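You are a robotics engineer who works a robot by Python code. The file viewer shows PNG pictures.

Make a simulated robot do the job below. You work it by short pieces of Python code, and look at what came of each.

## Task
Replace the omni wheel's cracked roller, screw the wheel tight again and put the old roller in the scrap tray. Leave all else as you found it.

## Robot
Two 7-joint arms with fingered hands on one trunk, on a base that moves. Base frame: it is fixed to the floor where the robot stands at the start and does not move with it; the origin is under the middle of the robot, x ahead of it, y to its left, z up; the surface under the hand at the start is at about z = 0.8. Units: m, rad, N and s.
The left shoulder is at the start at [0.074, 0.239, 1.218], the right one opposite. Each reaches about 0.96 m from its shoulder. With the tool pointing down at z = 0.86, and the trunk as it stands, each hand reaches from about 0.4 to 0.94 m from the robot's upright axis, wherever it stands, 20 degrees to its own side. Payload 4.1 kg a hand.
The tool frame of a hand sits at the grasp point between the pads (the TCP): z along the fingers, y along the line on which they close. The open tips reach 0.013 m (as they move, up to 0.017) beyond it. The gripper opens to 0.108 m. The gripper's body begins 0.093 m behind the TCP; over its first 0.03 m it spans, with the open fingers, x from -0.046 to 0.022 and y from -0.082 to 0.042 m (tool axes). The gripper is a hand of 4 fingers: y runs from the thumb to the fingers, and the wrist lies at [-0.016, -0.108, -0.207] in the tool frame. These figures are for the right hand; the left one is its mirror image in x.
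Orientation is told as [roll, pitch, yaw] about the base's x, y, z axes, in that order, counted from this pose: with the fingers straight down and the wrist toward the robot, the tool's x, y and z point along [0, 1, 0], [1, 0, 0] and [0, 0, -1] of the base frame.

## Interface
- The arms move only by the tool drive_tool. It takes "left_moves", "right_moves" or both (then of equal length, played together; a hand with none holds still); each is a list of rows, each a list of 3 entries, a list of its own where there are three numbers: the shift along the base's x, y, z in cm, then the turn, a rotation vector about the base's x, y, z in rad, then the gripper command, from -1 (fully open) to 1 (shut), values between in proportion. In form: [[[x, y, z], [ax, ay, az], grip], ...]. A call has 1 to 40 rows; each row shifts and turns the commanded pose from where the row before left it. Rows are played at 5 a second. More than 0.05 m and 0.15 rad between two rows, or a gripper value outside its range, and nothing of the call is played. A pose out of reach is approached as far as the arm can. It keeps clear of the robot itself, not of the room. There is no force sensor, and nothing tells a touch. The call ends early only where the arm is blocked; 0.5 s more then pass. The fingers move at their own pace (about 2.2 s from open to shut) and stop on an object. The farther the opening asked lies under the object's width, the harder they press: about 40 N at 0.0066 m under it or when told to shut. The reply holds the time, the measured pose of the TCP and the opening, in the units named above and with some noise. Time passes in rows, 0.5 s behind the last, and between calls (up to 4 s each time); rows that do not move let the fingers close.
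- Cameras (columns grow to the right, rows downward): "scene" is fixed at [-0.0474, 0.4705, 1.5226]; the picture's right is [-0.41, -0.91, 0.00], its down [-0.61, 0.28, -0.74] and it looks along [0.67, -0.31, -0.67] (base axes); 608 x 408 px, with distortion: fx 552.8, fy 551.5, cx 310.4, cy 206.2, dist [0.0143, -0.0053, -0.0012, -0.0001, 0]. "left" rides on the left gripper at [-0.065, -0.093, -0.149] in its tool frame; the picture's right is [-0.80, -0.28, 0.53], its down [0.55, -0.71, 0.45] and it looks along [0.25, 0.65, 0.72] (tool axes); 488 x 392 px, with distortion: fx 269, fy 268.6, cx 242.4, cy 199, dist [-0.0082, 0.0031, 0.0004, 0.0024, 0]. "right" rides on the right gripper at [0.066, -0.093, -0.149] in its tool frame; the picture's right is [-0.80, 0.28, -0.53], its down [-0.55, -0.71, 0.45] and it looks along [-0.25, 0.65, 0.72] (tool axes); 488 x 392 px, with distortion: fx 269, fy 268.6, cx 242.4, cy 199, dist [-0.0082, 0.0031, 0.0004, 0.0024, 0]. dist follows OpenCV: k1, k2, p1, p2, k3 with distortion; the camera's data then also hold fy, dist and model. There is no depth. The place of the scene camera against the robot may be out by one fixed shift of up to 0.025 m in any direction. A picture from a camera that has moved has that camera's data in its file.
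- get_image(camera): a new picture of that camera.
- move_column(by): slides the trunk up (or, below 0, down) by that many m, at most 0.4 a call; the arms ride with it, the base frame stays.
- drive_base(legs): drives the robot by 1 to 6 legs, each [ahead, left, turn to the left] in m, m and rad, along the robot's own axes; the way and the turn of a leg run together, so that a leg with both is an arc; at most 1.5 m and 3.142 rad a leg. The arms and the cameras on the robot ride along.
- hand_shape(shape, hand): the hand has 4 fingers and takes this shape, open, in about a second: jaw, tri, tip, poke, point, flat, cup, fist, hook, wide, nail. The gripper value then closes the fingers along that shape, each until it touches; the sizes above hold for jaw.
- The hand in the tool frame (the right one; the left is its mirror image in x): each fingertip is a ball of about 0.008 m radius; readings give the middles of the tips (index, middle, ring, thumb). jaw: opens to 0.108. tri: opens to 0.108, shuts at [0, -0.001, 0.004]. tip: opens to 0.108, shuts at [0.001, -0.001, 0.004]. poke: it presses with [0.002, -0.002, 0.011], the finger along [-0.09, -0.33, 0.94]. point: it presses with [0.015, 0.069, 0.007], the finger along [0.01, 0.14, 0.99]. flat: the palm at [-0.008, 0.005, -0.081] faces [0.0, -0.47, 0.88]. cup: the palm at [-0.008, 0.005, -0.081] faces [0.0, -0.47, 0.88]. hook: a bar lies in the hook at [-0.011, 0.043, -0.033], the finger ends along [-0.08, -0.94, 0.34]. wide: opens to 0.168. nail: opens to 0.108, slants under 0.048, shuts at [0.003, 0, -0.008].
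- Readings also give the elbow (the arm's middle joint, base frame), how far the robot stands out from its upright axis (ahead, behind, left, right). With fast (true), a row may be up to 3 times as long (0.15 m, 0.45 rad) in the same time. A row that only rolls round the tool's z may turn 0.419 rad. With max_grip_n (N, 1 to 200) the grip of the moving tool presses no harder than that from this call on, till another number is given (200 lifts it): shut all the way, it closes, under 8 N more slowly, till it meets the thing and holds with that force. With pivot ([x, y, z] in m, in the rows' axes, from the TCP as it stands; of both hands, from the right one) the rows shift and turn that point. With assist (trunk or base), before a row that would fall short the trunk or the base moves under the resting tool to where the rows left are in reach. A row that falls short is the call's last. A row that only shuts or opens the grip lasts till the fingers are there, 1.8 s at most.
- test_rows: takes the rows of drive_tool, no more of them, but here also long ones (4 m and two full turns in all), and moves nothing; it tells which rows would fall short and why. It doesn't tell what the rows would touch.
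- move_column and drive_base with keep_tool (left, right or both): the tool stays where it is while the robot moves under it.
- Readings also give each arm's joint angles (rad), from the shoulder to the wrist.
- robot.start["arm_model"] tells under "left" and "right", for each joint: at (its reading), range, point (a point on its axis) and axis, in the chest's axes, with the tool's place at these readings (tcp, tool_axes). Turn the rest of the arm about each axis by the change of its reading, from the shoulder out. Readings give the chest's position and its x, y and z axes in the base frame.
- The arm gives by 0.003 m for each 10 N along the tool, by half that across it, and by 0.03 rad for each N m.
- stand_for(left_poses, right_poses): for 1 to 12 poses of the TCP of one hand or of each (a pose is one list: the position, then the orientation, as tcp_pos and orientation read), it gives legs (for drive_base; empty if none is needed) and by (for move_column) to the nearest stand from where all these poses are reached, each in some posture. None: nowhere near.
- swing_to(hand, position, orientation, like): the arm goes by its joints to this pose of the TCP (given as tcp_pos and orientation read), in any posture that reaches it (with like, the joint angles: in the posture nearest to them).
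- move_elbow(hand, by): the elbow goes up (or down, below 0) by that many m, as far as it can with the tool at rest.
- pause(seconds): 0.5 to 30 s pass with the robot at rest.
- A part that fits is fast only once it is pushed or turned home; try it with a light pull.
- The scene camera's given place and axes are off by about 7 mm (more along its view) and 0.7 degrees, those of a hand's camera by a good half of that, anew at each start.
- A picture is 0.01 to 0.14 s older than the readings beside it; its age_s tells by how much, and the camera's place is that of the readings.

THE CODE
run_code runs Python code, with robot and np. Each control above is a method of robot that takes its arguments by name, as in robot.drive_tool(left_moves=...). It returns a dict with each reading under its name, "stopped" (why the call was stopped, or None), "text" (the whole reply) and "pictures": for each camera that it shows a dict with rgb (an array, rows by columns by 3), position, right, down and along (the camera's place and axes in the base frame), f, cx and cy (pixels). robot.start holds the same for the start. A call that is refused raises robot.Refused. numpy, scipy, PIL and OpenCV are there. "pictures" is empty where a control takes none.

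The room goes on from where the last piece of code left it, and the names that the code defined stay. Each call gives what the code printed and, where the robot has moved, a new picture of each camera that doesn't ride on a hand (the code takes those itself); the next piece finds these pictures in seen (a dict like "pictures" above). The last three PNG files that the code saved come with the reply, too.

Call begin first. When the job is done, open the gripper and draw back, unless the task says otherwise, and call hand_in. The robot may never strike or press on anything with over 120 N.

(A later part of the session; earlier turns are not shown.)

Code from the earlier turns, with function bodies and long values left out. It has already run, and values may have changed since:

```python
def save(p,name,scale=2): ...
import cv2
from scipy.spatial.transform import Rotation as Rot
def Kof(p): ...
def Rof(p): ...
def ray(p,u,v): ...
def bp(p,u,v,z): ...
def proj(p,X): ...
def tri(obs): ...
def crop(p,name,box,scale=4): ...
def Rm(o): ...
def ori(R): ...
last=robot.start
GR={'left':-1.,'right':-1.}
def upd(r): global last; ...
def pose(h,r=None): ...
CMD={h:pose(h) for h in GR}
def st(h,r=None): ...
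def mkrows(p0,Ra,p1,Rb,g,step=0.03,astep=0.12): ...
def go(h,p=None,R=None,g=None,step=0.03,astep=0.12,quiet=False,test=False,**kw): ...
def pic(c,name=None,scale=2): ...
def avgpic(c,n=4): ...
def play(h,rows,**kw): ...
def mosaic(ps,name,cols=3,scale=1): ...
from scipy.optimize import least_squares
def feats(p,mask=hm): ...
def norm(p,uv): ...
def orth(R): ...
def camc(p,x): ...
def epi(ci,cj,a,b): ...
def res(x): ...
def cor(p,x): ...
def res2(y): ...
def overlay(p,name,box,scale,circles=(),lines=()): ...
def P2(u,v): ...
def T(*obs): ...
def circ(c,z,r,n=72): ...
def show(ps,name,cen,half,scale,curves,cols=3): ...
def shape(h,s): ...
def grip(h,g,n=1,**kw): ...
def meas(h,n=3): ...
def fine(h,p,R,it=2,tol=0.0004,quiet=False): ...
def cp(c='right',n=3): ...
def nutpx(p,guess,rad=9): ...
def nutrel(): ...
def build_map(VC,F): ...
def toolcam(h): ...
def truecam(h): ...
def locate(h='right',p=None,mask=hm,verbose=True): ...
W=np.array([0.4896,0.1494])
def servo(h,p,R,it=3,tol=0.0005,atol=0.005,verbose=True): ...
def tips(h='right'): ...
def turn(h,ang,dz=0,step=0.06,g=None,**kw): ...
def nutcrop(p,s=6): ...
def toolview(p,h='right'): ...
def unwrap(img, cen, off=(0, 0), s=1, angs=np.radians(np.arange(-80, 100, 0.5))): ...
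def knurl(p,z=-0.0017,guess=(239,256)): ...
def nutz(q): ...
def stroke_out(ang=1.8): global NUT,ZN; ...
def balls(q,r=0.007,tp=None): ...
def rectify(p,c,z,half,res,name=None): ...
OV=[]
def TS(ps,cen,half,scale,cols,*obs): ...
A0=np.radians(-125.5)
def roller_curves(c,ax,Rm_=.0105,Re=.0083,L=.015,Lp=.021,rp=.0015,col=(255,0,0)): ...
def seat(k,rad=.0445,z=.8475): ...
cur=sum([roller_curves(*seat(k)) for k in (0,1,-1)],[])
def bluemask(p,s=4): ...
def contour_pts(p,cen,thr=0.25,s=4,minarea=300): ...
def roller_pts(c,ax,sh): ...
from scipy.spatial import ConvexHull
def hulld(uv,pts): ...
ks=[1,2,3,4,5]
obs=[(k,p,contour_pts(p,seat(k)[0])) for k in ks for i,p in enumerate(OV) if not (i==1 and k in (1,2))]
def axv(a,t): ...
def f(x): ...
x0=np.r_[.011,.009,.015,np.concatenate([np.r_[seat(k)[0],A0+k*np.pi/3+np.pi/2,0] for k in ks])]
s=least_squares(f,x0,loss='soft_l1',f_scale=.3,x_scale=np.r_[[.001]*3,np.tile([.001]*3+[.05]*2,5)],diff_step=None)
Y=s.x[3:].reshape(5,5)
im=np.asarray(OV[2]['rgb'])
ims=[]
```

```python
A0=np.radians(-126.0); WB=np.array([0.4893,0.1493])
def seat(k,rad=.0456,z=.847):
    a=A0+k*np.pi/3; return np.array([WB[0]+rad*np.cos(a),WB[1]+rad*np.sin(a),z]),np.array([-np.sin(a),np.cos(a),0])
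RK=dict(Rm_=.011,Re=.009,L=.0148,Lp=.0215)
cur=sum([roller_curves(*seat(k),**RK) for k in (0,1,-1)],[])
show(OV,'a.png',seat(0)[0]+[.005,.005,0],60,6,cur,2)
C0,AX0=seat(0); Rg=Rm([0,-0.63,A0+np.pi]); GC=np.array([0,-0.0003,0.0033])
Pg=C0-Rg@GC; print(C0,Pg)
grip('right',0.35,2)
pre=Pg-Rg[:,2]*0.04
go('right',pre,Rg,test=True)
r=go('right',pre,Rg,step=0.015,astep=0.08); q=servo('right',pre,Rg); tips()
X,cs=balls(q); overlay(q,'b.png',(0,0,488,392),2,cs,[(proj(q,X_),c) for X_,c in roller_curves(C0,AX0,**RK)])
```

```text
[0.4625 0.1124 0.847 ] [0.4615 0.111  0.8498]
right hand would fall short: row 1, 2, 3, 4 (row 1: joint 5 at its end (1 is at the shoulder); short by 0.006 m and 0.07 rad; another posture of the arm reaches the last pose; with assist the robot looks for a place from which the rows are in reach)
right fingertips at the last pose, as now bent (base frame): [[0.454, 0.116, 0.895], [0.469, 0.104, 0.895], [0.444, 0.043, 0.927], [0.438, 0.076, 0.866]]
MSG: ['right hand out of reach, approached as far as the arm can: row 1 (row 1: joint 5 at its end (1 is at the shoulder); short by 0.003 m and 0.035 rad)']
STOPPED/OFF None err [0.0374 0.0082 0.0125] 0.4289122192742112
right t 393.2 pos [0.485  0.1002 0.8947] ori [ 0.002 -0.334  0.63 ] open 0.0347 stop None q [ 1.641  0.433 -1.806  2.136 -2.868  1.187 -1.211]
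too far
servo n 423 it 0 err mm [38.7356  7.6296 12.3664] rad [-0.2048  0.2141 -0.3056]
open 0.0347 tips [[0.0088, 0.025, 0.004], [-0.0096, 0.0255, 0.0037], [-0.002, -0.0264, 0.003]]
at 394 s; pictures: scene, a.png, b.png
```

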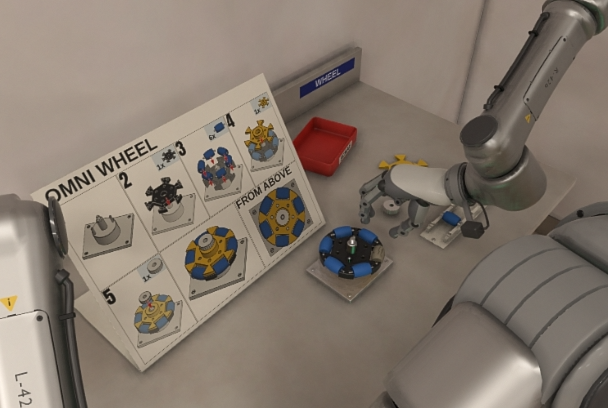

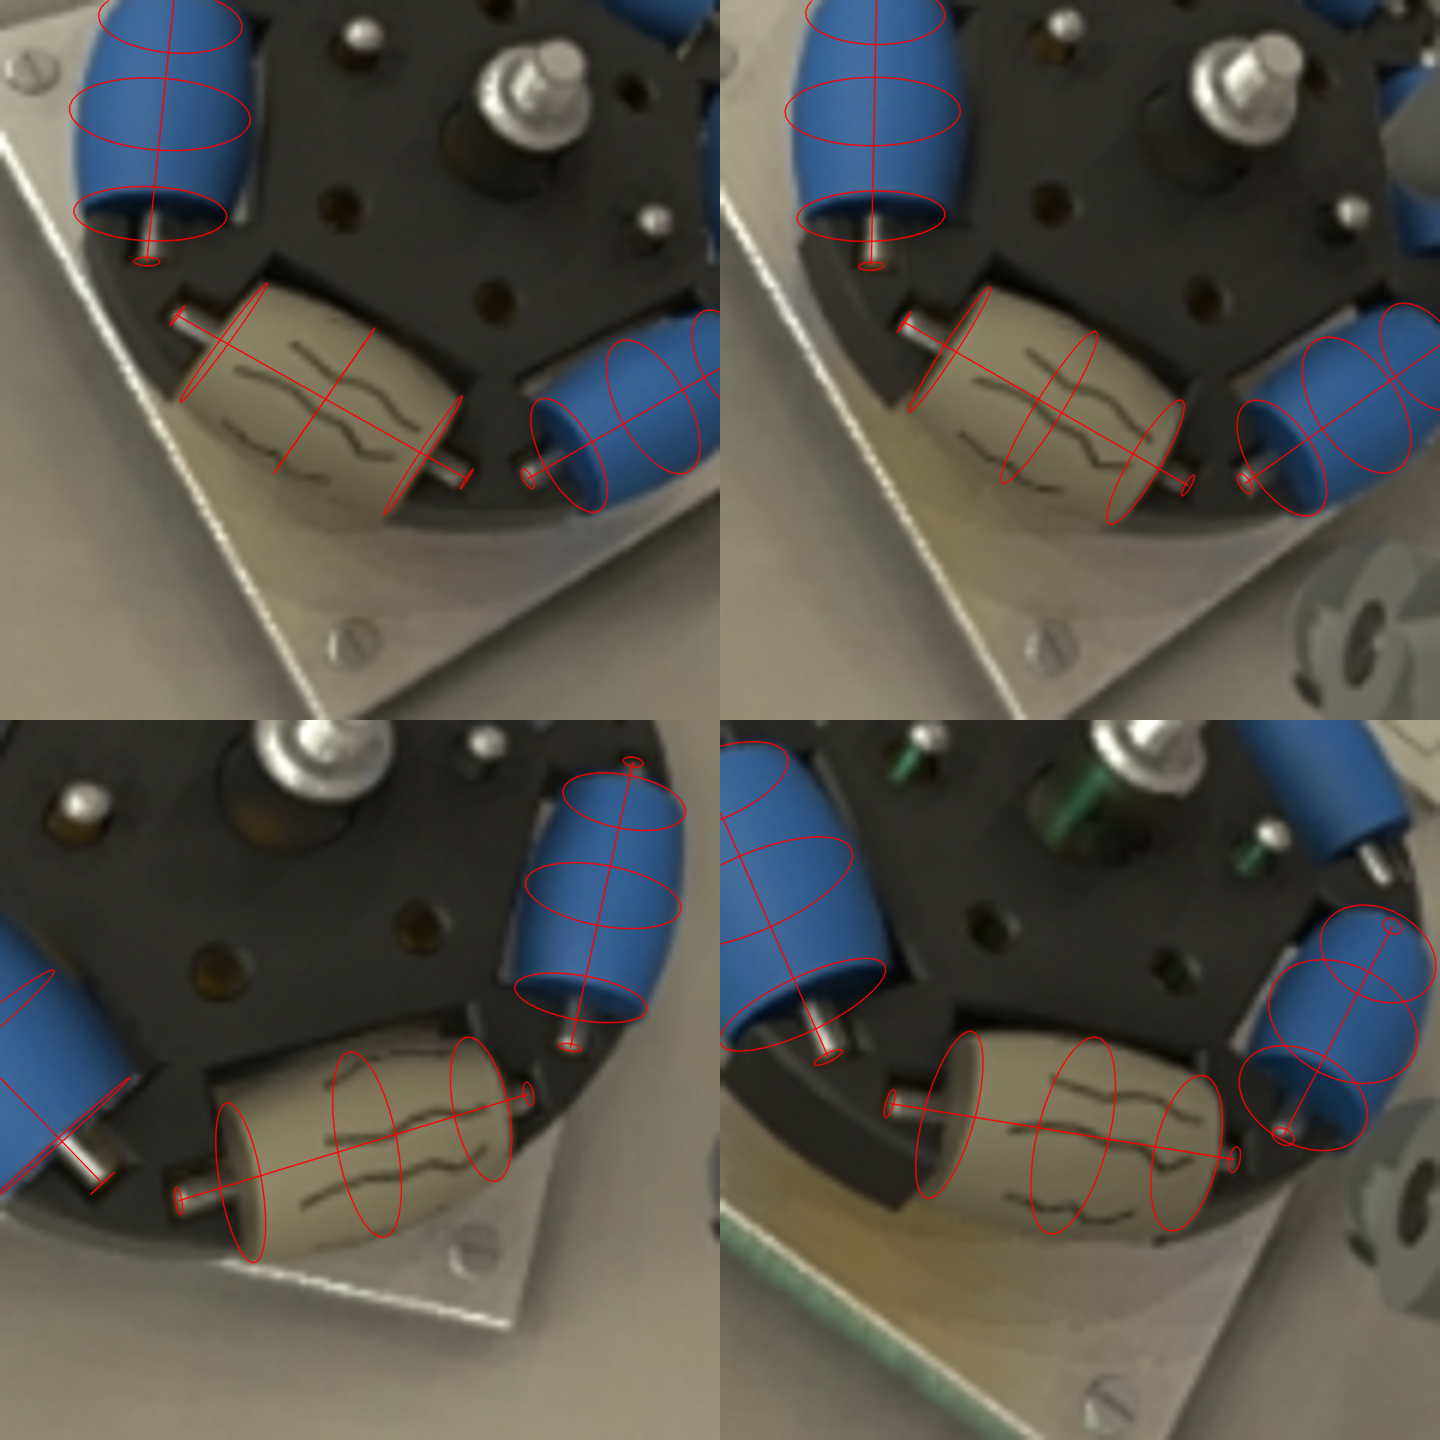

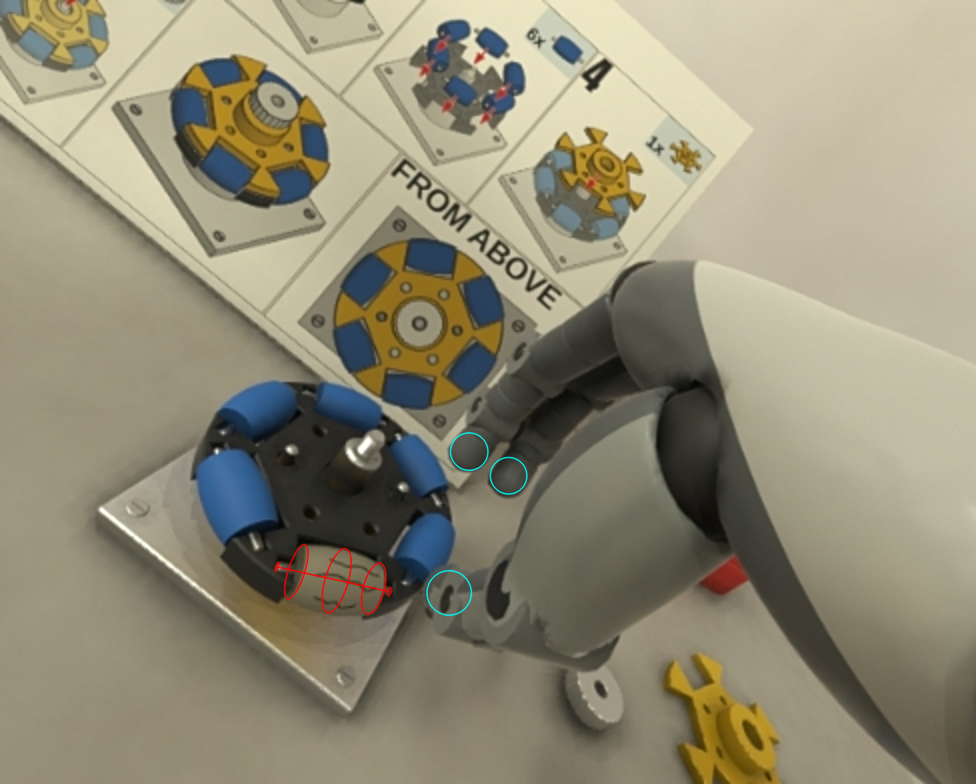

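```python
CMD['right']=pose('right')
def servo(h,p,R,it=3,tol=0.0005,atol=0.005,verbose=True):
    p=np.array(p,float); R=Rm(R) if np.ndim(R)==1 else R
    for k in range(it+1):
        upd(robot.pause(seconds=0.5))
        q=locate(h,verbose=False); pm,Rq=q['tcp']; dp=p-pm; dr=Rot.from_matrix(R@Rq.T).as_rotvec()
        if np.linalg.norm(dp)>0.012 or np.linalg.norm(dr)>0.08: raise RuntimeError('too far %s %s'%(dp,dr))
        if k==it or (np.linalg.norm(dp)<tol and np.linalg.norm(dr)<atol): break
        gain=0.8
        play(h,[[list(dp*100*gain),list(dr*gain*(np.linalg.norm(dr)>atol*0.7)),GR[h]]])
    CMD[h]=(p,R)
    if verbose: print('servo n',q['n'],'it',k,'err mm',-dp*1000,'rad',-dr)
    return q
AM=robot.start['arm_model']
def fk(h,q):
    m=AM[h]; R=np.eye(3); t=np.zeros(3); pts=[]
    for i in range(7):
        a=np.array(m['axis'][i]); a/=np.linalg.norm(a); p=np.array(m['point'][i]); pts.append(R@p+t)
        Ri=Rot.from_rotvec(a*(q[i]-m['at'][i])).as_matrix()
        t=t+R@(p-Ri@p); R=R@Ri
    Rc=np.array(last['chest axes']).T; pc=np.array(last['chest position'])
    return Rc@(R@np.array(m['tcp'])+t)+pc, orth(Rc@R@np.array(m['tool_axes']).T), np.array(pts)@Rc.T+pc
print(fk('right',last['right_joint angles'])[0],last['right_tcp_pos'],ori(fk('right',last['right_joint angles'])[1]))
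def iks(h,p,R,n=40,seed=0):
    rg=np.array(AM[h]['range']); rs=np.random.RandomState(seed); out=[]
    for i in range(n):
        q0=rg[:,0]+(rg[:,1]-rg[:,0])*rs.uniform(.1,.9,7)
        def f(q):
            a,b,_=fk(h,q); return np.r_[(a-p)*5,Rot.from_matrix(b@R.T).as_rotvec()]
        s=least_squares(f,q0,bounds=(rg[:,0],rg[:,1]),max_nfev=60)
        if s.cost<1e-6: out.append((np.minimum(s.x-rg[:,0],rg[:,1]-s.x).min(),s.x,fk(h,s.x)[2][3]))
    return sorted(out,key=lambda o:-o[0])
for m,q_,e in iks('right',Pg,Rg)[:14]: print(round(m,2),q_.round(2),e.round(2))
```

```text
[0.4828 0.1006 0.8959] [0.4863, 0.0989, 0.8939] [ 0.0034 -0.3368  0.6314]
0.57 [ 1.06  0.61 -1.89  1.95 -0.78 -0.83  2.  ] [ 0.41 -0.37  1.08]
0.55 [ 0.82  0.62 -1.65  1.96 -0.71 -0.7   1.7 ] [ 0.36 -0.4   1.01]
0.52 [ 0.54  0.56 -1.37  1.99 -0.5  -0.59  1.23] [ 0.28 -0.4   0.94]
0.5 [ 0.43  0.51 -1.26  2.01 -0.38 -0.58  1.  ] [ 0.25 -0.38  0.91]
0.49 [ 0.4   0.49 -1.23  2.02 -0.34 -0.58  0.92] [ 0.24 -0.38  0.91]
0.48 [ 0.36  0.46 -1.18  2.03 -0.28 -0.58  0.81] [ 0.22 -0.37  0.9 ]
0.46 [ 0.29  0.42 -1.11  2.05 -0.18 -0.6   0.64] [ 0.2  -0.36  0.88]
0.45 [ 0.24  0.38 -1.07  2.06 -0.11 -0.61  0.52] [ 0.18 -0.35  0.87]
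0.45 [ 0.23  0.37 -1.05  2.07 -0.09 -0.62  0.48] [ 0.18 -0.34  0.87]
0.43 [ 0.16  0.31 -0.98  2.08  0.01 -0.65  0.31] [ 0.15 -0.33  0.86]
0.41 [ 0.07  0.2  -0.87  2.11  0.15 -0.71  0.05] [ 0.12 -0.29  0.85]
0.39 [-0.04  0.04 -0.74  2.13  0.28 -0.82 -0.26] [ 0.08 -0.23  0.84]
0.35 [-0.1  -0.05 -0.68  2.13  0.33 -0.88 -0.4 ] [ 0.06 -0.2   0.84]
0.22 [ 0.12  0.25 -0.59  1.95 -2.48  0.66  2.78] [ 0.15 -0.31  0.85]
at 394 s; pictures: none, as the robot has not moved
```

```python
def iknear(h,p,R,q0,w=0.02):
    rg=np.array(AM[h]['range']); mid=rg.mean(1); half=(rg[:,1]-rg[:,0])/2
    def f(q):
        a,b,_=fk(h,q); return np.r_[(a-p)*5,Rot.from_matrix(b@R.T).as_rotvec(),w*(q-q0),0.003*((q-mid)/half)**5]
    s=least_squares(f,np.clip(q0,rg[:,0]+1e-3,rg[:,1]-1e-3),bounds=(rg[:,0],rg[:,1]),max_nfev=60)
    return s.x,np.linalg.norm(s.fun[:6])
def track(h,q,pa,Ra,pb,Rb,n=12):
    for t in np.linspace(0,1,n+1)[1:]:
        q,e=iknear(h,pa+(pb-pa)*t,Rot.from_rotvec(t*Rot.from_matrix(Rb@Ra.T).as_rotvec()).as_matrix()@Ra,q)
    return q,e
qg=np.array([1.06,0.61,-1.89,1.95,-0.78,-0.83,2.])
for n,p,o in [('tray',[0.815,0.053,0.84],[0,-0.2,0.5]),('tray',[0.815,0.053,0.84],[0,0,0.0]),('rackA',[.511,-.077,.82],[0,-.25,1.985]),('rackB',[.511,-.077,.82],[0,-.25,-1.157]),('free',[0.55,-0.15,1.08],[0,-.5,0.5])]:
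    q_,e=track('right',qg,Pg,Rg,np.array(p),Rm(o)); print(n,q_.round(2),round(e,4),fk('right',q_)[2][3].round(2))
```

```text
tray [ 1.51  0.31 -2.2   1.    0.37 -0.2   1.95] 0.0005 [ 0.47 -0.22  1.2 ]
tray [ 1.44  0.18 -1.83  0.9   1.04 -0.8   1.43] 0.0007 [ 0.46 -0.17  1.17]
rackA [ 0.94  0.82 -1.35  1.4  -0.86  1.01  1.45] 0.0001 [ 0.37 -0.45  1.09]
rackB [ 0.26 -0.25 -0.63  1.54 -1.   -2.01  1.52] 0.0002 [ 0.18 -0.12  0.87]
free [ 1.51  1.44 -1.9   2.46 -0.16 -0.75  1.88] 0.0001 [ 0.28 -0.56  1.32]
at 394 s; pictures: none, as the robot has not moved
```

```python
go('right',[0.49,0.08,0.96],[0,-0.2,0.6],step=0.02)
go('right',[0.56,-0.2,1.06],[0,-0.2,0.3],step=0.03)
ql,e=track('right',qg,Pg,Rg,np.array([0.56,-0.2,1.06]),Rm([0,-0.55,0.6])); print(ql,e)
qa=np.array(last['right_joint angles'])
print(np.array([fk('right',qa+(ql-qa)*t)[0] for t in np.linspace(0,1,9)]))
```

```text
right t 395.1 pos [0.4889 0.0803 0.9633] ori [-0.003 -0.207  0.598] open 0.0348 stop None q [ 1.831  0.541 -1.759  2.145 -2.52   1.045 -1.309]
right t 397.8 pos [ 0.5623 -0.199   1.0611] ori [ 0.002 -0.203  0.297] open 0.0348 stop None q [ 2.079  1.312 -2.093  2.21  -2.258  0.661 -1.691]
[ 1.3328  1.5597 -1.7955  2.2744 -0.5393 -0.403   2.102 ] 6.708103814781813e-05
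[[ 0.5579 -0.1982  1.064 ]
 [ 0.5148 -0.1489  1.054 ]
 [ 0.4961 -0.1131  1.0691]
 [ 0.5005 -0.0993  1.0897]
 [ 0.517  -0.1068  1.1008]
 [ 0.5332 -0.1271  1.0976]
 [ 0.5435 -0.151   1.0852]
 [ 0.5502 -0.1741  1.0713]
 [ 0.56   -0.2     1.06  ]]
at 398 s; pictures: scene
```

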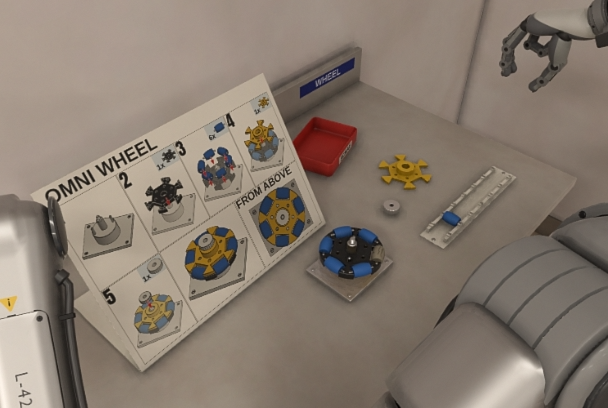

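```python
r=upd(robot.swing_to(hand='right',position=[0.56,-0.2,1.06],orientation=[0,-0.55,0.6],like=[float(x) for x in ql])); st('right')
CMD['right']=(np.array([0.56,-0.2,1.06]),Rm([0,-0.55,0.6]))
up=Pg-Rg[:,2]*0.04+[0,0,0.04]
rows=mkrows(*CMD['right'],up,Rg,GR['right'])+mkrows(up,Rg,pre,Rg,GR['right'])+mkrows(pre,Rg,Pg,Rg,GR['right'])
print(robot.test_rows(right_moves=rows)['text'])
```

```text
right t 401.9 pos [ 0.5597 -0.1999  1.0598] ori [ 0.    -0.551  0.6  ] open 0.0348 stop None q [ 1.288  1.571 -1.738  2.299 -0.494 -0.407  2.046]
every row is in reach
right fingertips at the last pose, as now bent (base frame): [[0.467, 0.134, 0.861], [0.482, 0.123, 0.861], [0.458, 0.061, 0.893], [0.451, 0.094, 0.832]]
at 402 s; pictures: scene
```

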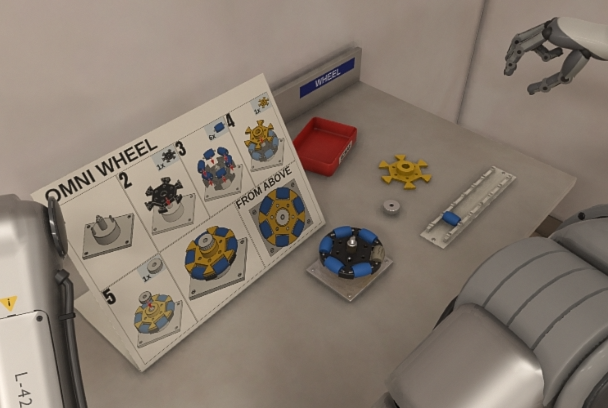

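```python
r=go('right',up,Rg,step=0.025); print(last['right_elbow'])
assert not r.get('bad')
r=go('right',pre,Rg,step=0.012); print(last['right_elbow']); q=servo('right',pre,Rg); tips()
X,cs=balls(q); overlay(q,'b.png',(0,0,488,392),2,cs,[(proj(q,X_),c) for X_,c in roller_curves(C0,AX0,**RK)])
```

```text
right t 405.2 pos [0.4472 0.0913 0.9221] ori [-0.006 -0.633  0.948] open 0.0348 stop None q [ 1.143  0.703 -1.883  2.187 -0.653 -0.916  1.878]
[0.4158, -0.3995, 1.1185]
right t 406.3 pos [0.4464 0.0937 0.8837] ori [-0.004 -0.633  0.948] open 0.0348 stop None q [ 1.07   0.674 -1.883  2.093 -0.735 -0.878  1.909]
[0.4045, -0.3964, 1.0914]
servo n 122 it 3 err mm [-0.3331 -0.4942  0.4268] rad [-0.0009  0.0027  0.0062]
open 0.0348 tips [[0.0088, 0.025, 0.004], [-0.0096, 0.0255, 0.0037], [-0.002, -0.0264, 0.003]]
at 410 s; pictures: scene, b.png
```

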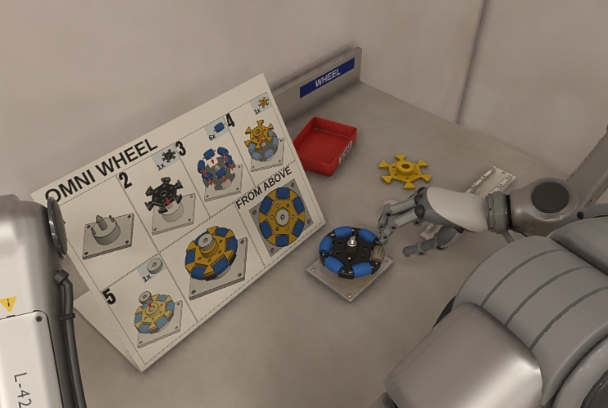

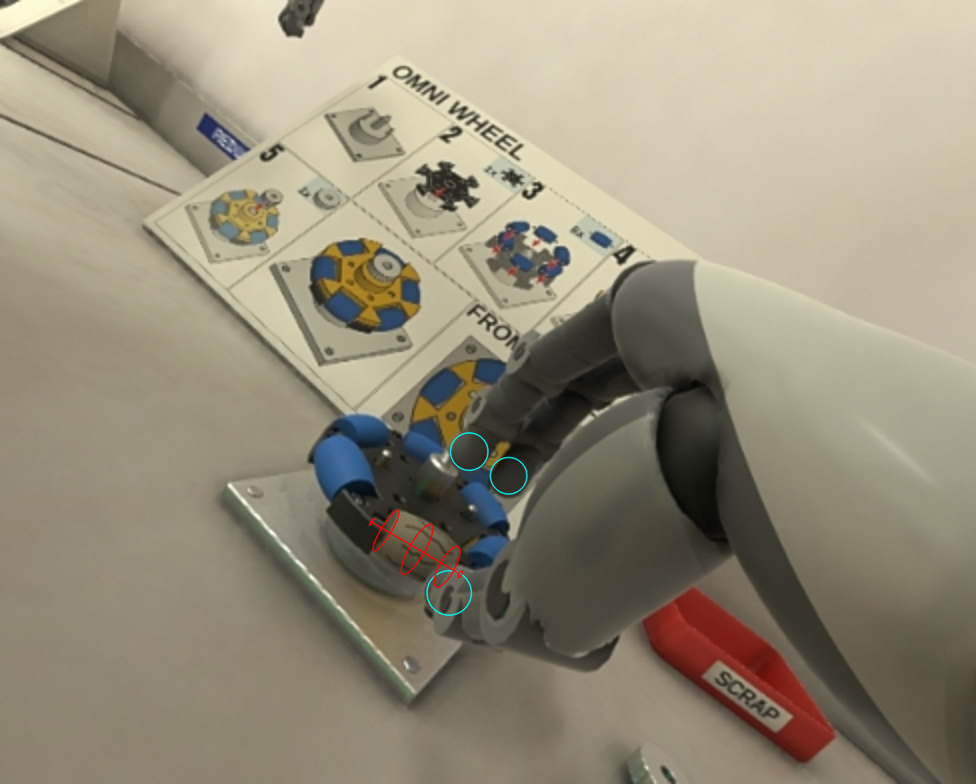

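```python
def wheelcur(ks=(0,1,-1)): return sum([roller_curves(*seat(k),**RK) for k in ks],[])+[(circ(W,.8765,.004),(0,255,0)),(circ([.4316,.1799],.8088,.004),(0,255,0)),(circ([.4727,.0861],.8088,.004),(0,255,0))]
q=locate(p=cp(n=4))
X,cs=balls(q); overlay(q,'a.png',(105,190,285,360),6,cs,[(proj(q,X_),c) for X_,c in wheelcur()])
```

```text
loc n 118 rms 0.33 tcp [0.4475 0.0916 0.8825] ori [ 0.0023 -0.6283  0.9473] read [0.4465 0.0905 0.8799] [-0.002 -0.631  0.948]
at 410 s; pictures: a.png
```

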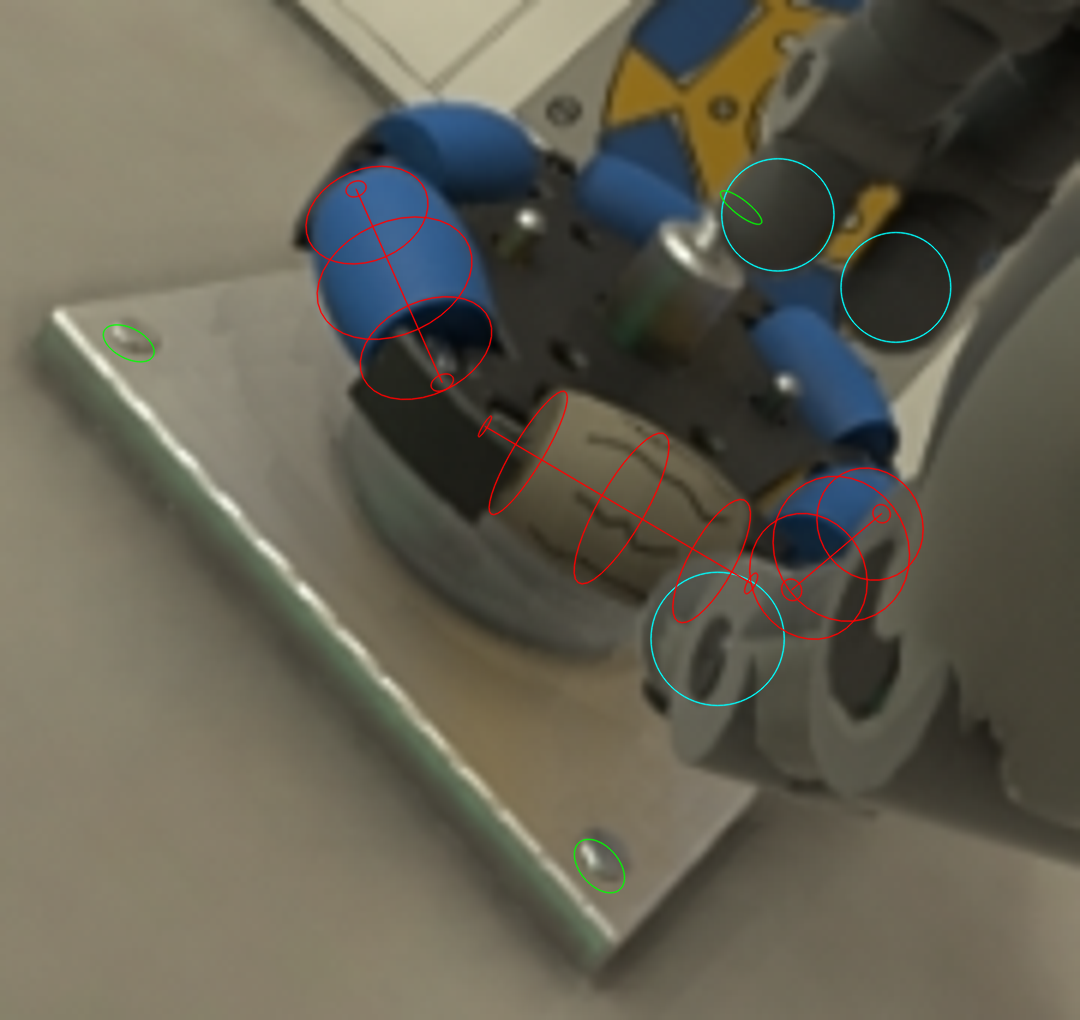

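```python
p1=Pg-Rg[:,2]*0.012
go('right',p1,Rg,step=0.007,quiet=True); q1=servo('right',p1,Rg,it=2); tips()
go('right',Pg,Rg,step=0.003,quiet=True); q=servo('right',Pg,Rg,it=2); tips(); st('right')
ims=[]
for q_ in (q1,q):
    X,cs=balls(q_); ims.append(overlay(q_,None,(150,190,300,340),5,cs,[(proj(q_,X_),c) for X_,c in wheelcur((0,-1))]))
print(X); mosaic(ims,'a.png',2,1); REF0=locate(p=cp(n=5))
s=avgpic('scene',5); crop(s,'b.png',(320,200,440,290),8)
```

```text
servo n 126 it 2 err mm [-0.6335 -0.7485  0.0011] rad [-0.0021  0.0039 -0.0044]
open 0.0348 tips [[0.0088, 0.025, 0.004], [-0.0096, 0.0255, 0.0037], [-0.002, -0.0264, 0.003]]
servo n 114 it 2 err mm [ 0.037  -1.0282 -0.3816] rad [ 0.0052  0.0011 -0.0026]
open 0.0348 tips [[0.0088, 0.025, 0.004], [-0.0096, 0.0255, 0.0037], [-0.002, -0.0264, 0.003]]
right t 417.5 pos [0.4619 0.1096 0.8483] ori [-0.001 -0.636  0.938] open 0.0348 stop None q [ 1.025  0.611 -1.864  1.957 -0.784 -0.829  1.96 ]
[[0.4677 0.1333 0.8611]
 [0.4827 0.1227 0.8615]
 [0.4516 0.0931 0.8314]]
loc n 107 rms 0.31 tcp [0.462  0.1101 0.8496] ori [ 0.0055 -0.6334  0.9378] read [0.4619 0.1096 0.8483] [-0.001 -0.636  0.938]
at 418 s; pictures: scene, a.png, b.png
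```

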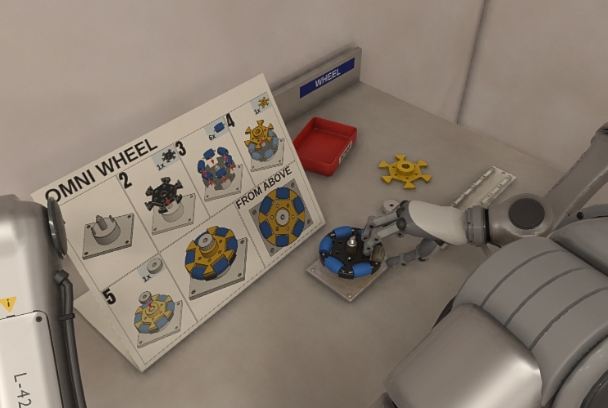

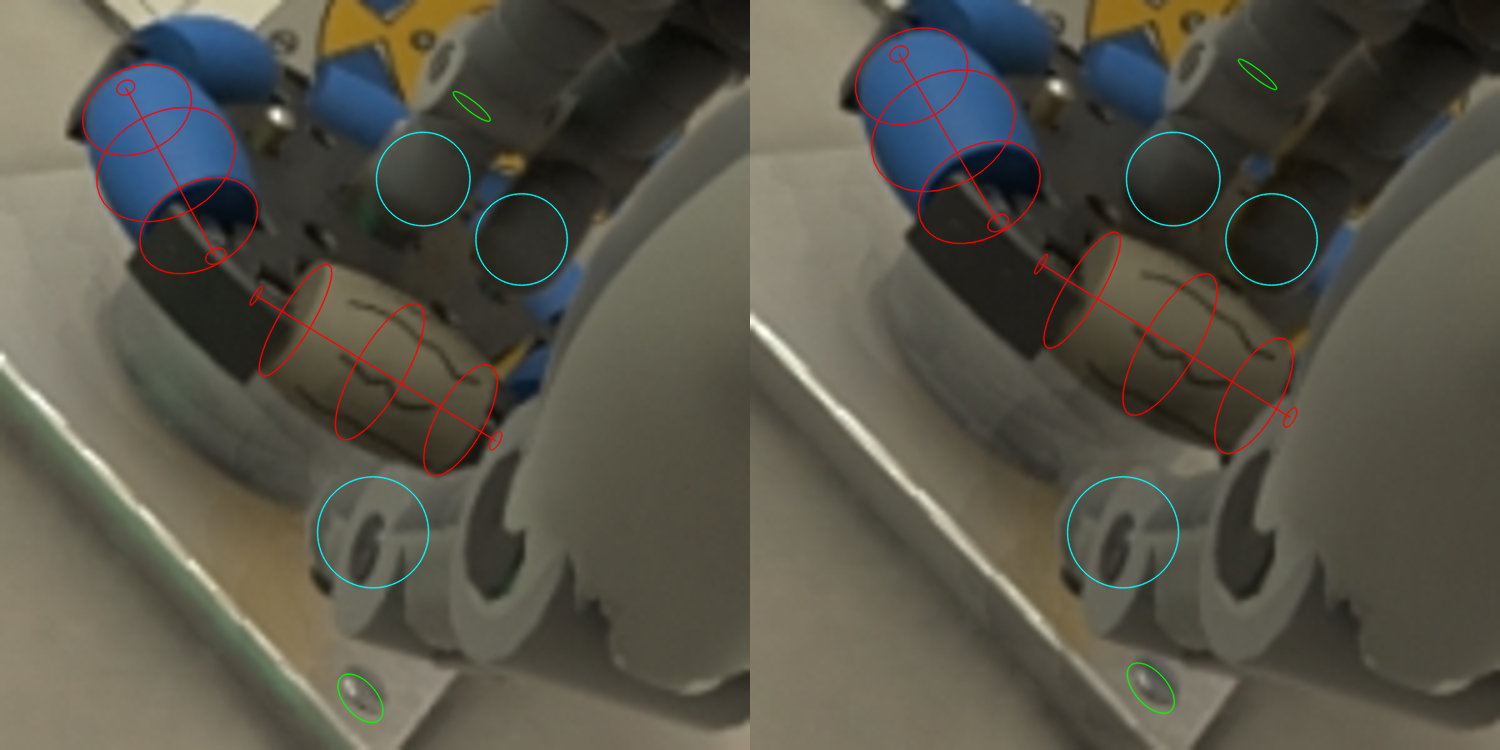

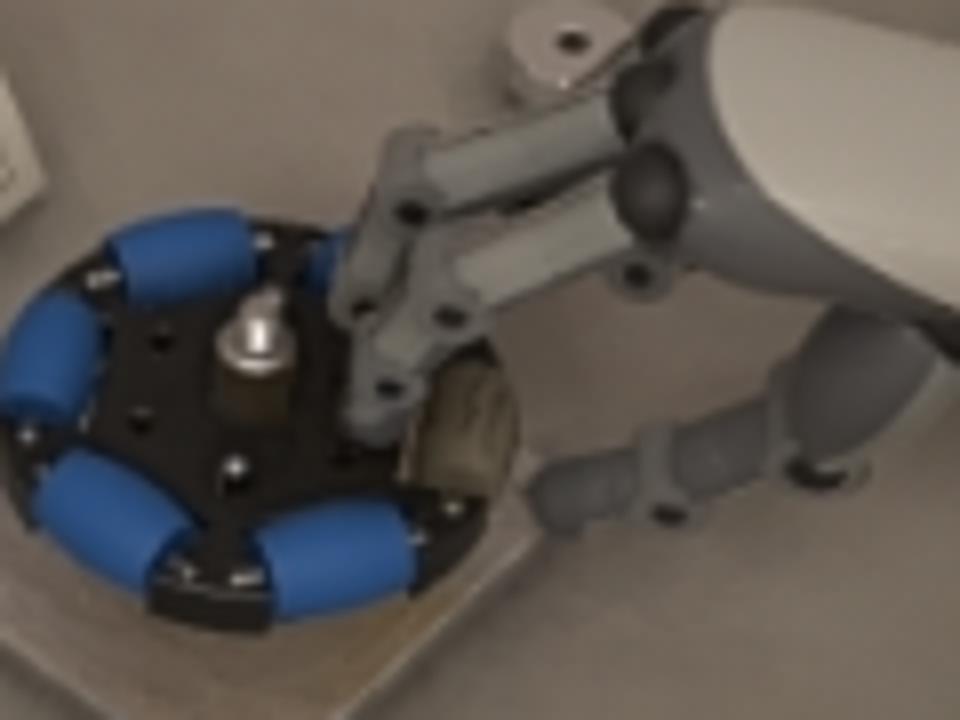

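```python
def rc(q,cur=None,s=5,box=(170,200,300,330)):
    X,cs=balls(q); return overlay(q,None,box,s,cs if cur else [],[(proj(q,X_),c) for X_,c in (cur or [])])
grip('right',0.52,2,max_grip_n=5); tips(); qa=locate()
grip('right',1,3,max_grip_n=5); tips(); robot.pause(seconds=1); qb=locate(); tips()
mosaic([rc(qa,wheelcur((0,))),rc(qb,wheelcur((0,)))],'a.png',2,1)
```

```text
open 0.027 tips [[0.0093, 0.0209, 0.0038], [-0.0102, 0.0201, 0.0038], [-0.0007, -0.0209, 0.0026]]
loc n 110 rms 0.32 tcp [0.4618 0.1104 0.8494] ori [ 0.0046 -0.6341  0.9369] read [0.4619 0.1096 0.8483] [-0.001 -0.636  0.938]
open 0.0155 tips [[0.0089, 0.0161, 0.0043], [-0.009, 0.017, 0.0042], [-0.0004, -0.0161, 0.0024]]
loc n 128 rms 0.29 tcp [0.4617 0.1106 0.8504] ori [ 0.0018 -0.6334  0.9407] read [0.4633 0.1095 0.8492] [-0.002 -0.637  0.941]
open 0.0155 tips [[0.0089, 0.0161, 0.0043], [-0.009, 0.017, 0.0042], [-0.0004, -0.0161, 0.0024]]
at 422 s; pictures: scene, a.png
```

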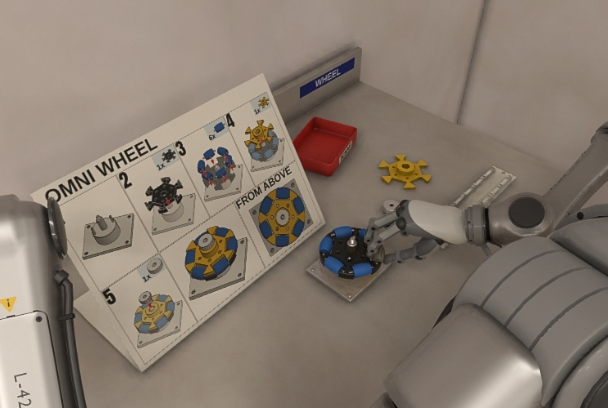

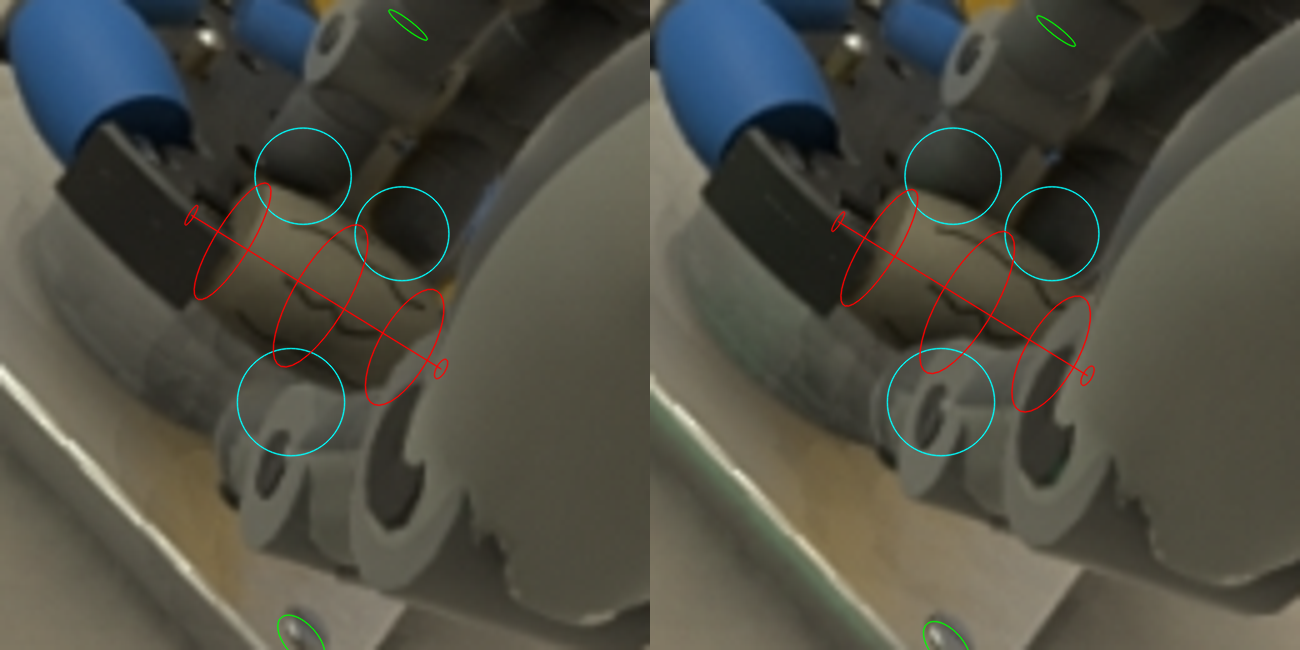

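```python
ims=[]; OL=[qb]
for k,(dz,n) in enumerate([(.1,3),(.1,4),(.2,4),(.4,5)]):
    play('right',[[[0,0,dz],[0,0,0],1.]]*n); q=locate(); OL.append(q); tips(); ims.append(rc(q))
mosaic(ims,'a.png',2,1)
```

```text
loc n 124 rms 0.29 tcp [0.4613 0.1113 0.8523] ori [ 0.0022 -0.6315  0.941 ] read [0.4611 0.1107 0.852 ] [ 0.    -0.632  0.944]
open 0.018 tips [[0.0089, 0.0161, 0.0043], [-0.009, 0.017, 0.0042], [-0.0005, -0.0167, 0.0031]]
loc n 126 rms 0.31 tcp [0.461  0.1104 0.8573] ori [ 0.0025 -0.6299  0.9419] read [0.4615 0.1095 0.8554] [ 0.    -0.632  0.944]
open 0.0164 tips [[0.0089, 0.0161, 0.0043], [-0.0092, 0.0159, 0.0043], [-0.0005, -0.0167, 0.0031]]
loc n 121 rms 0.31 tcp [0.4605 0.1096 0.8639] ori [ 0.0024 -0.6308  0.9414] read [0.4606 0.1085 0.8631] [-0.002 -0.632  0.944]
open 0.0176 tips [[0.0089, 0.0161, 0.0043], [-0.0094, 0.017, 0.004], [-0.0005, -0.0167, 0.0031]]
loc n 136 rms 0.29 tcp [0.4621 0.1099 0.8831] ori [ 0.0013 -0.6335  0.9429] read [0.4621 0.1094 0.8835] [-0.002 -0.632  0.944]
open 0.0175 tips [[0.0089, 0.0161, 0.0043], [-0.0094, 0.017, 0.004], [-0.0005, -0.0167, 0.0031]]
at 427 s; pictures: scene, a.png
```

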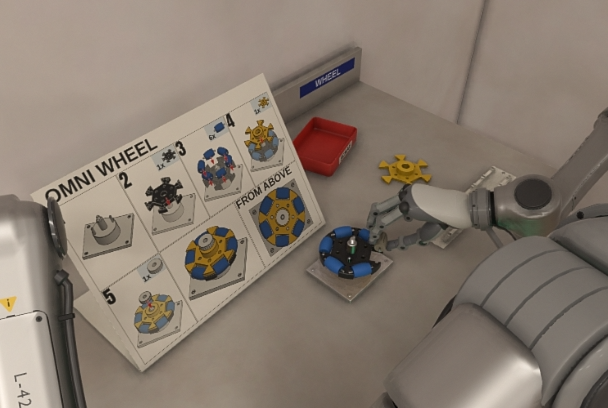

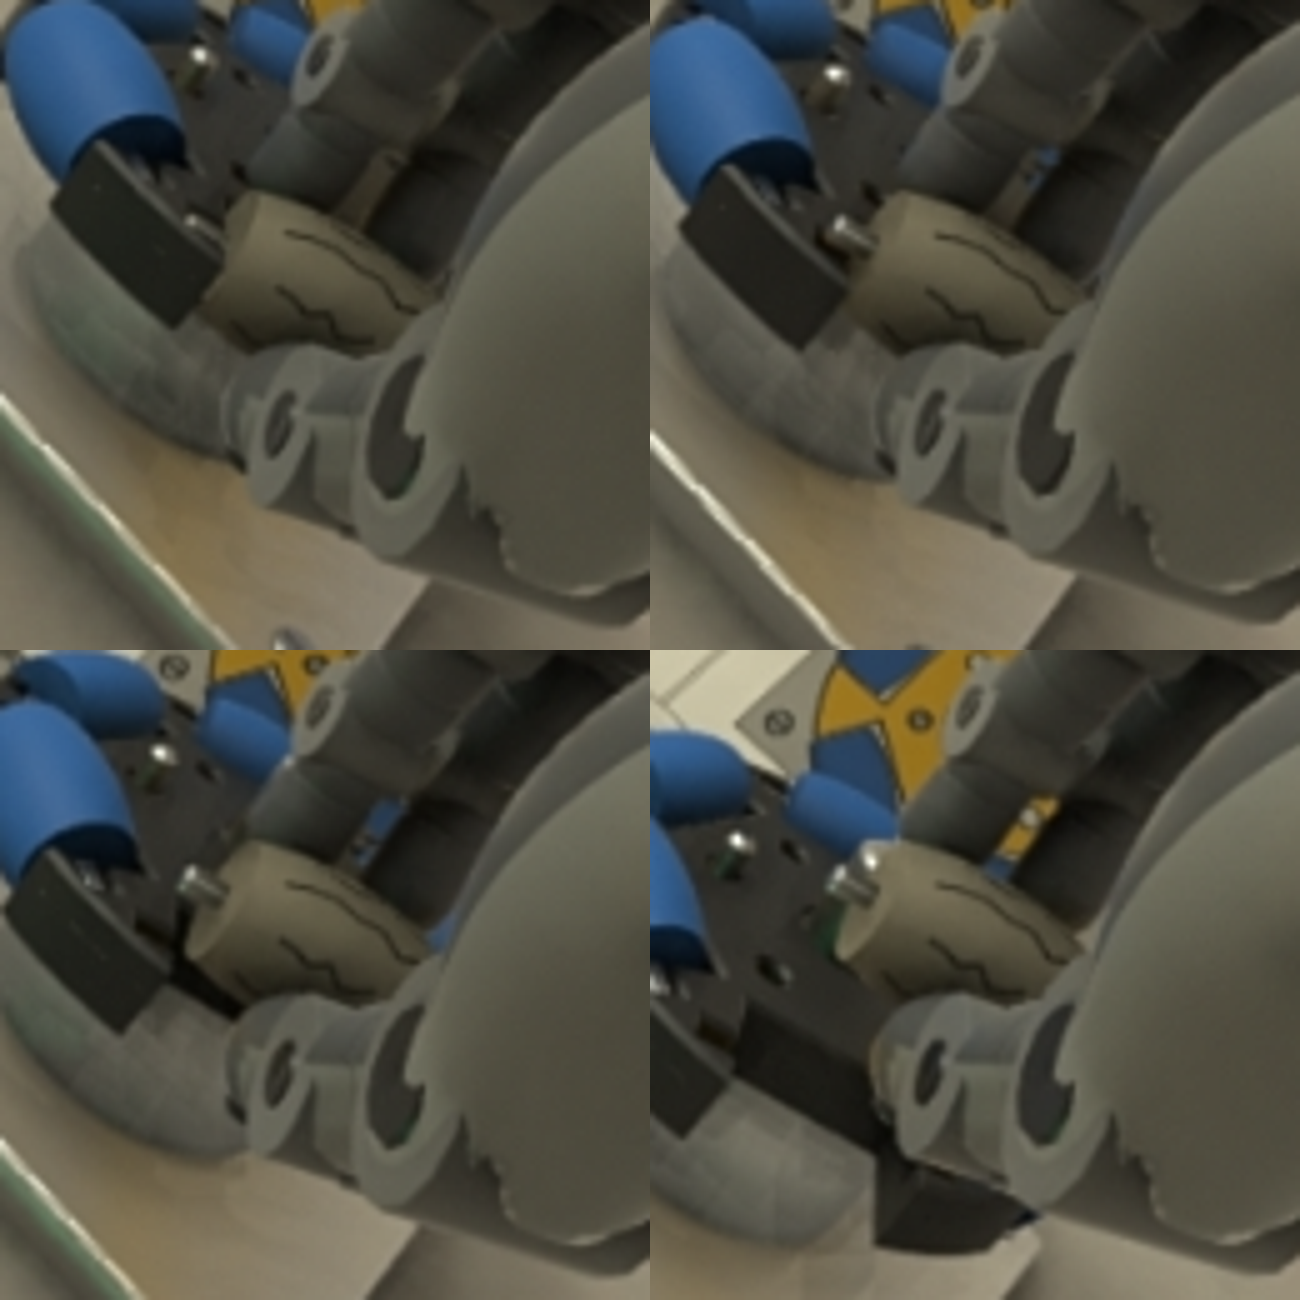

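```python
TP=np.array([0.826,0.042])
way=[([0.462,0.10,0.94],Rg),([0.64,-0.02,0.96],Rm([0,-0.35,0.6])),([*TP,0.91],Rm([0,-0.1,0.4])),([*TP,0.82],Rm([0,-0.1,0.4]))]
rows=[];a=CMD['right']
for p_,R_ in way: rows+=mkrows(*a,np.array(p_),R_,1.); a=(np.array(p_),R_)
t=robot.test_rows(right_moves=rows)['text']; print(t)
if t.startswith('every'):
    for p_,R_ in way[:3]:
        r=go('right',p_,R_,step=0.02,astep=0.06)
        if r.get('bad'): break
    q=locate(); 
    rim=np.array([[0.8055,0.1392,0.8364],[0.9049,0.0349,0.8364],[0.8272,-0.0336,0.8364],[0.7266,0.074,0.8364],[0.8055,0.1392,0.8364]])
    overlay(q,'a.png',(0,0,488,392),2,[(proj(q,[*TP,.814])[0],5,(0,255,0))],[(proj(q,rim),(255,255,0))])
```

```text
every row is in reach
right fingertips at the last pose, as now bent (base frame): [[0.837, 0.056, 0.815], [0.845, 0.039, 0.817], [0.825, 0.011, 0.887], [0.81, 0.034, 0.814]]
right t 428.0 pos [0.46   0.0991 0.9392] ori [-0.002 -0.632  0.944] open 0.0166 stop None q [ 1.192  0.705 -1.857  2.19  -0.586 -0.904  1.874]
right t 430.7 pos [ 0.6405 -0.0205  0.9584] ori [-0.004 -0.351  0.605] open 0.0163 stop None q [ 1.496  0.908 -1.911  2.018 -0.005 -0.689  1.869]
right t 434.1 pos [0.8264 0.0414 0.908 ] ori [-0.008 -0.109  0.403] open 0.0187 stop None q [ 1.719  0.344 -2.225  1.178  1.007 -0.311  1.527]
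loc n 0 rms -1.00 tcp [0.8262 0.0411 0.908 ] ori [-0.0086 -0.1088  0.4045] read [0.8264 0.0414 0.908 ] [-0.008 -0.109  0.403]
at 434 s; pictures: scene, a.png
```

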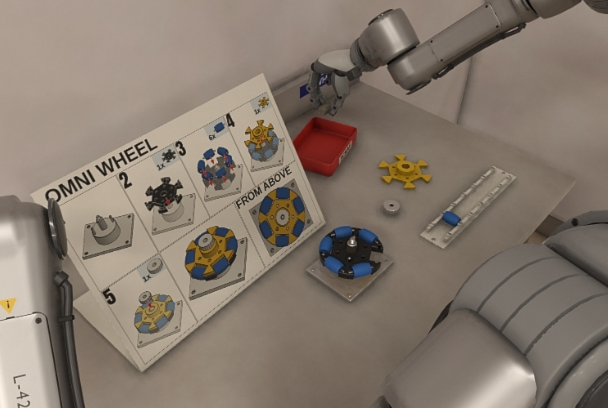

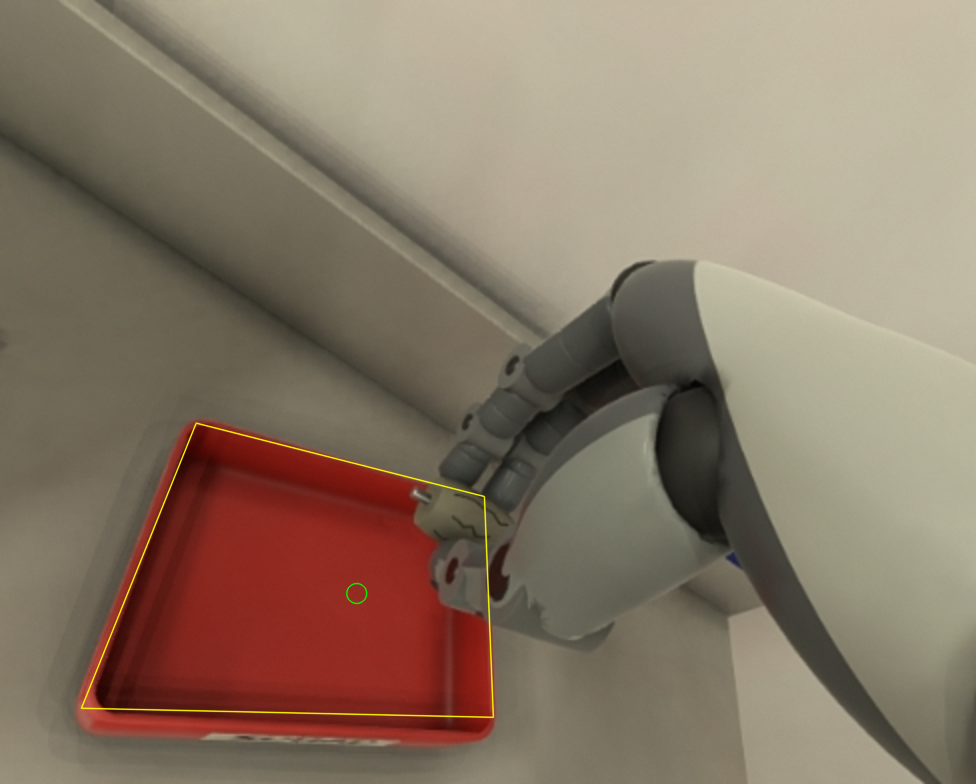

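```python
go('right',[*TP,0.84],step=0.015,quiet=True); a=pic('right')
go('right',[*TP,0.8205],step=0.005); b=pic('right')
grip('right',0.55,2); grip('right',0.42,2); c=pic('right'); tips()
go('right',[*TP,0.85],step=0.008,quiet=True)
go('right',[*TP,0.92],step=0.02,quiet=True); d=pic('right')
mosaic([a,b,c,d],'a.png',2,1.5)
```

```text
right t 437.5 pos [0.824  0.0413 0.8192] ori [-0.001 -0.102  0.402] open 0.0189 stop None q [ 1.515  0.276 -2.135  1.     0.916 -0.319  1.464]
open 0.0325 tips [[0.0088, 0.0231, 0.0057], [-0.009, 0.0242, 0.0045], [-0.0017, -0.0266, 0.0035]]
at 442 s; pictures: scene, a.png
```

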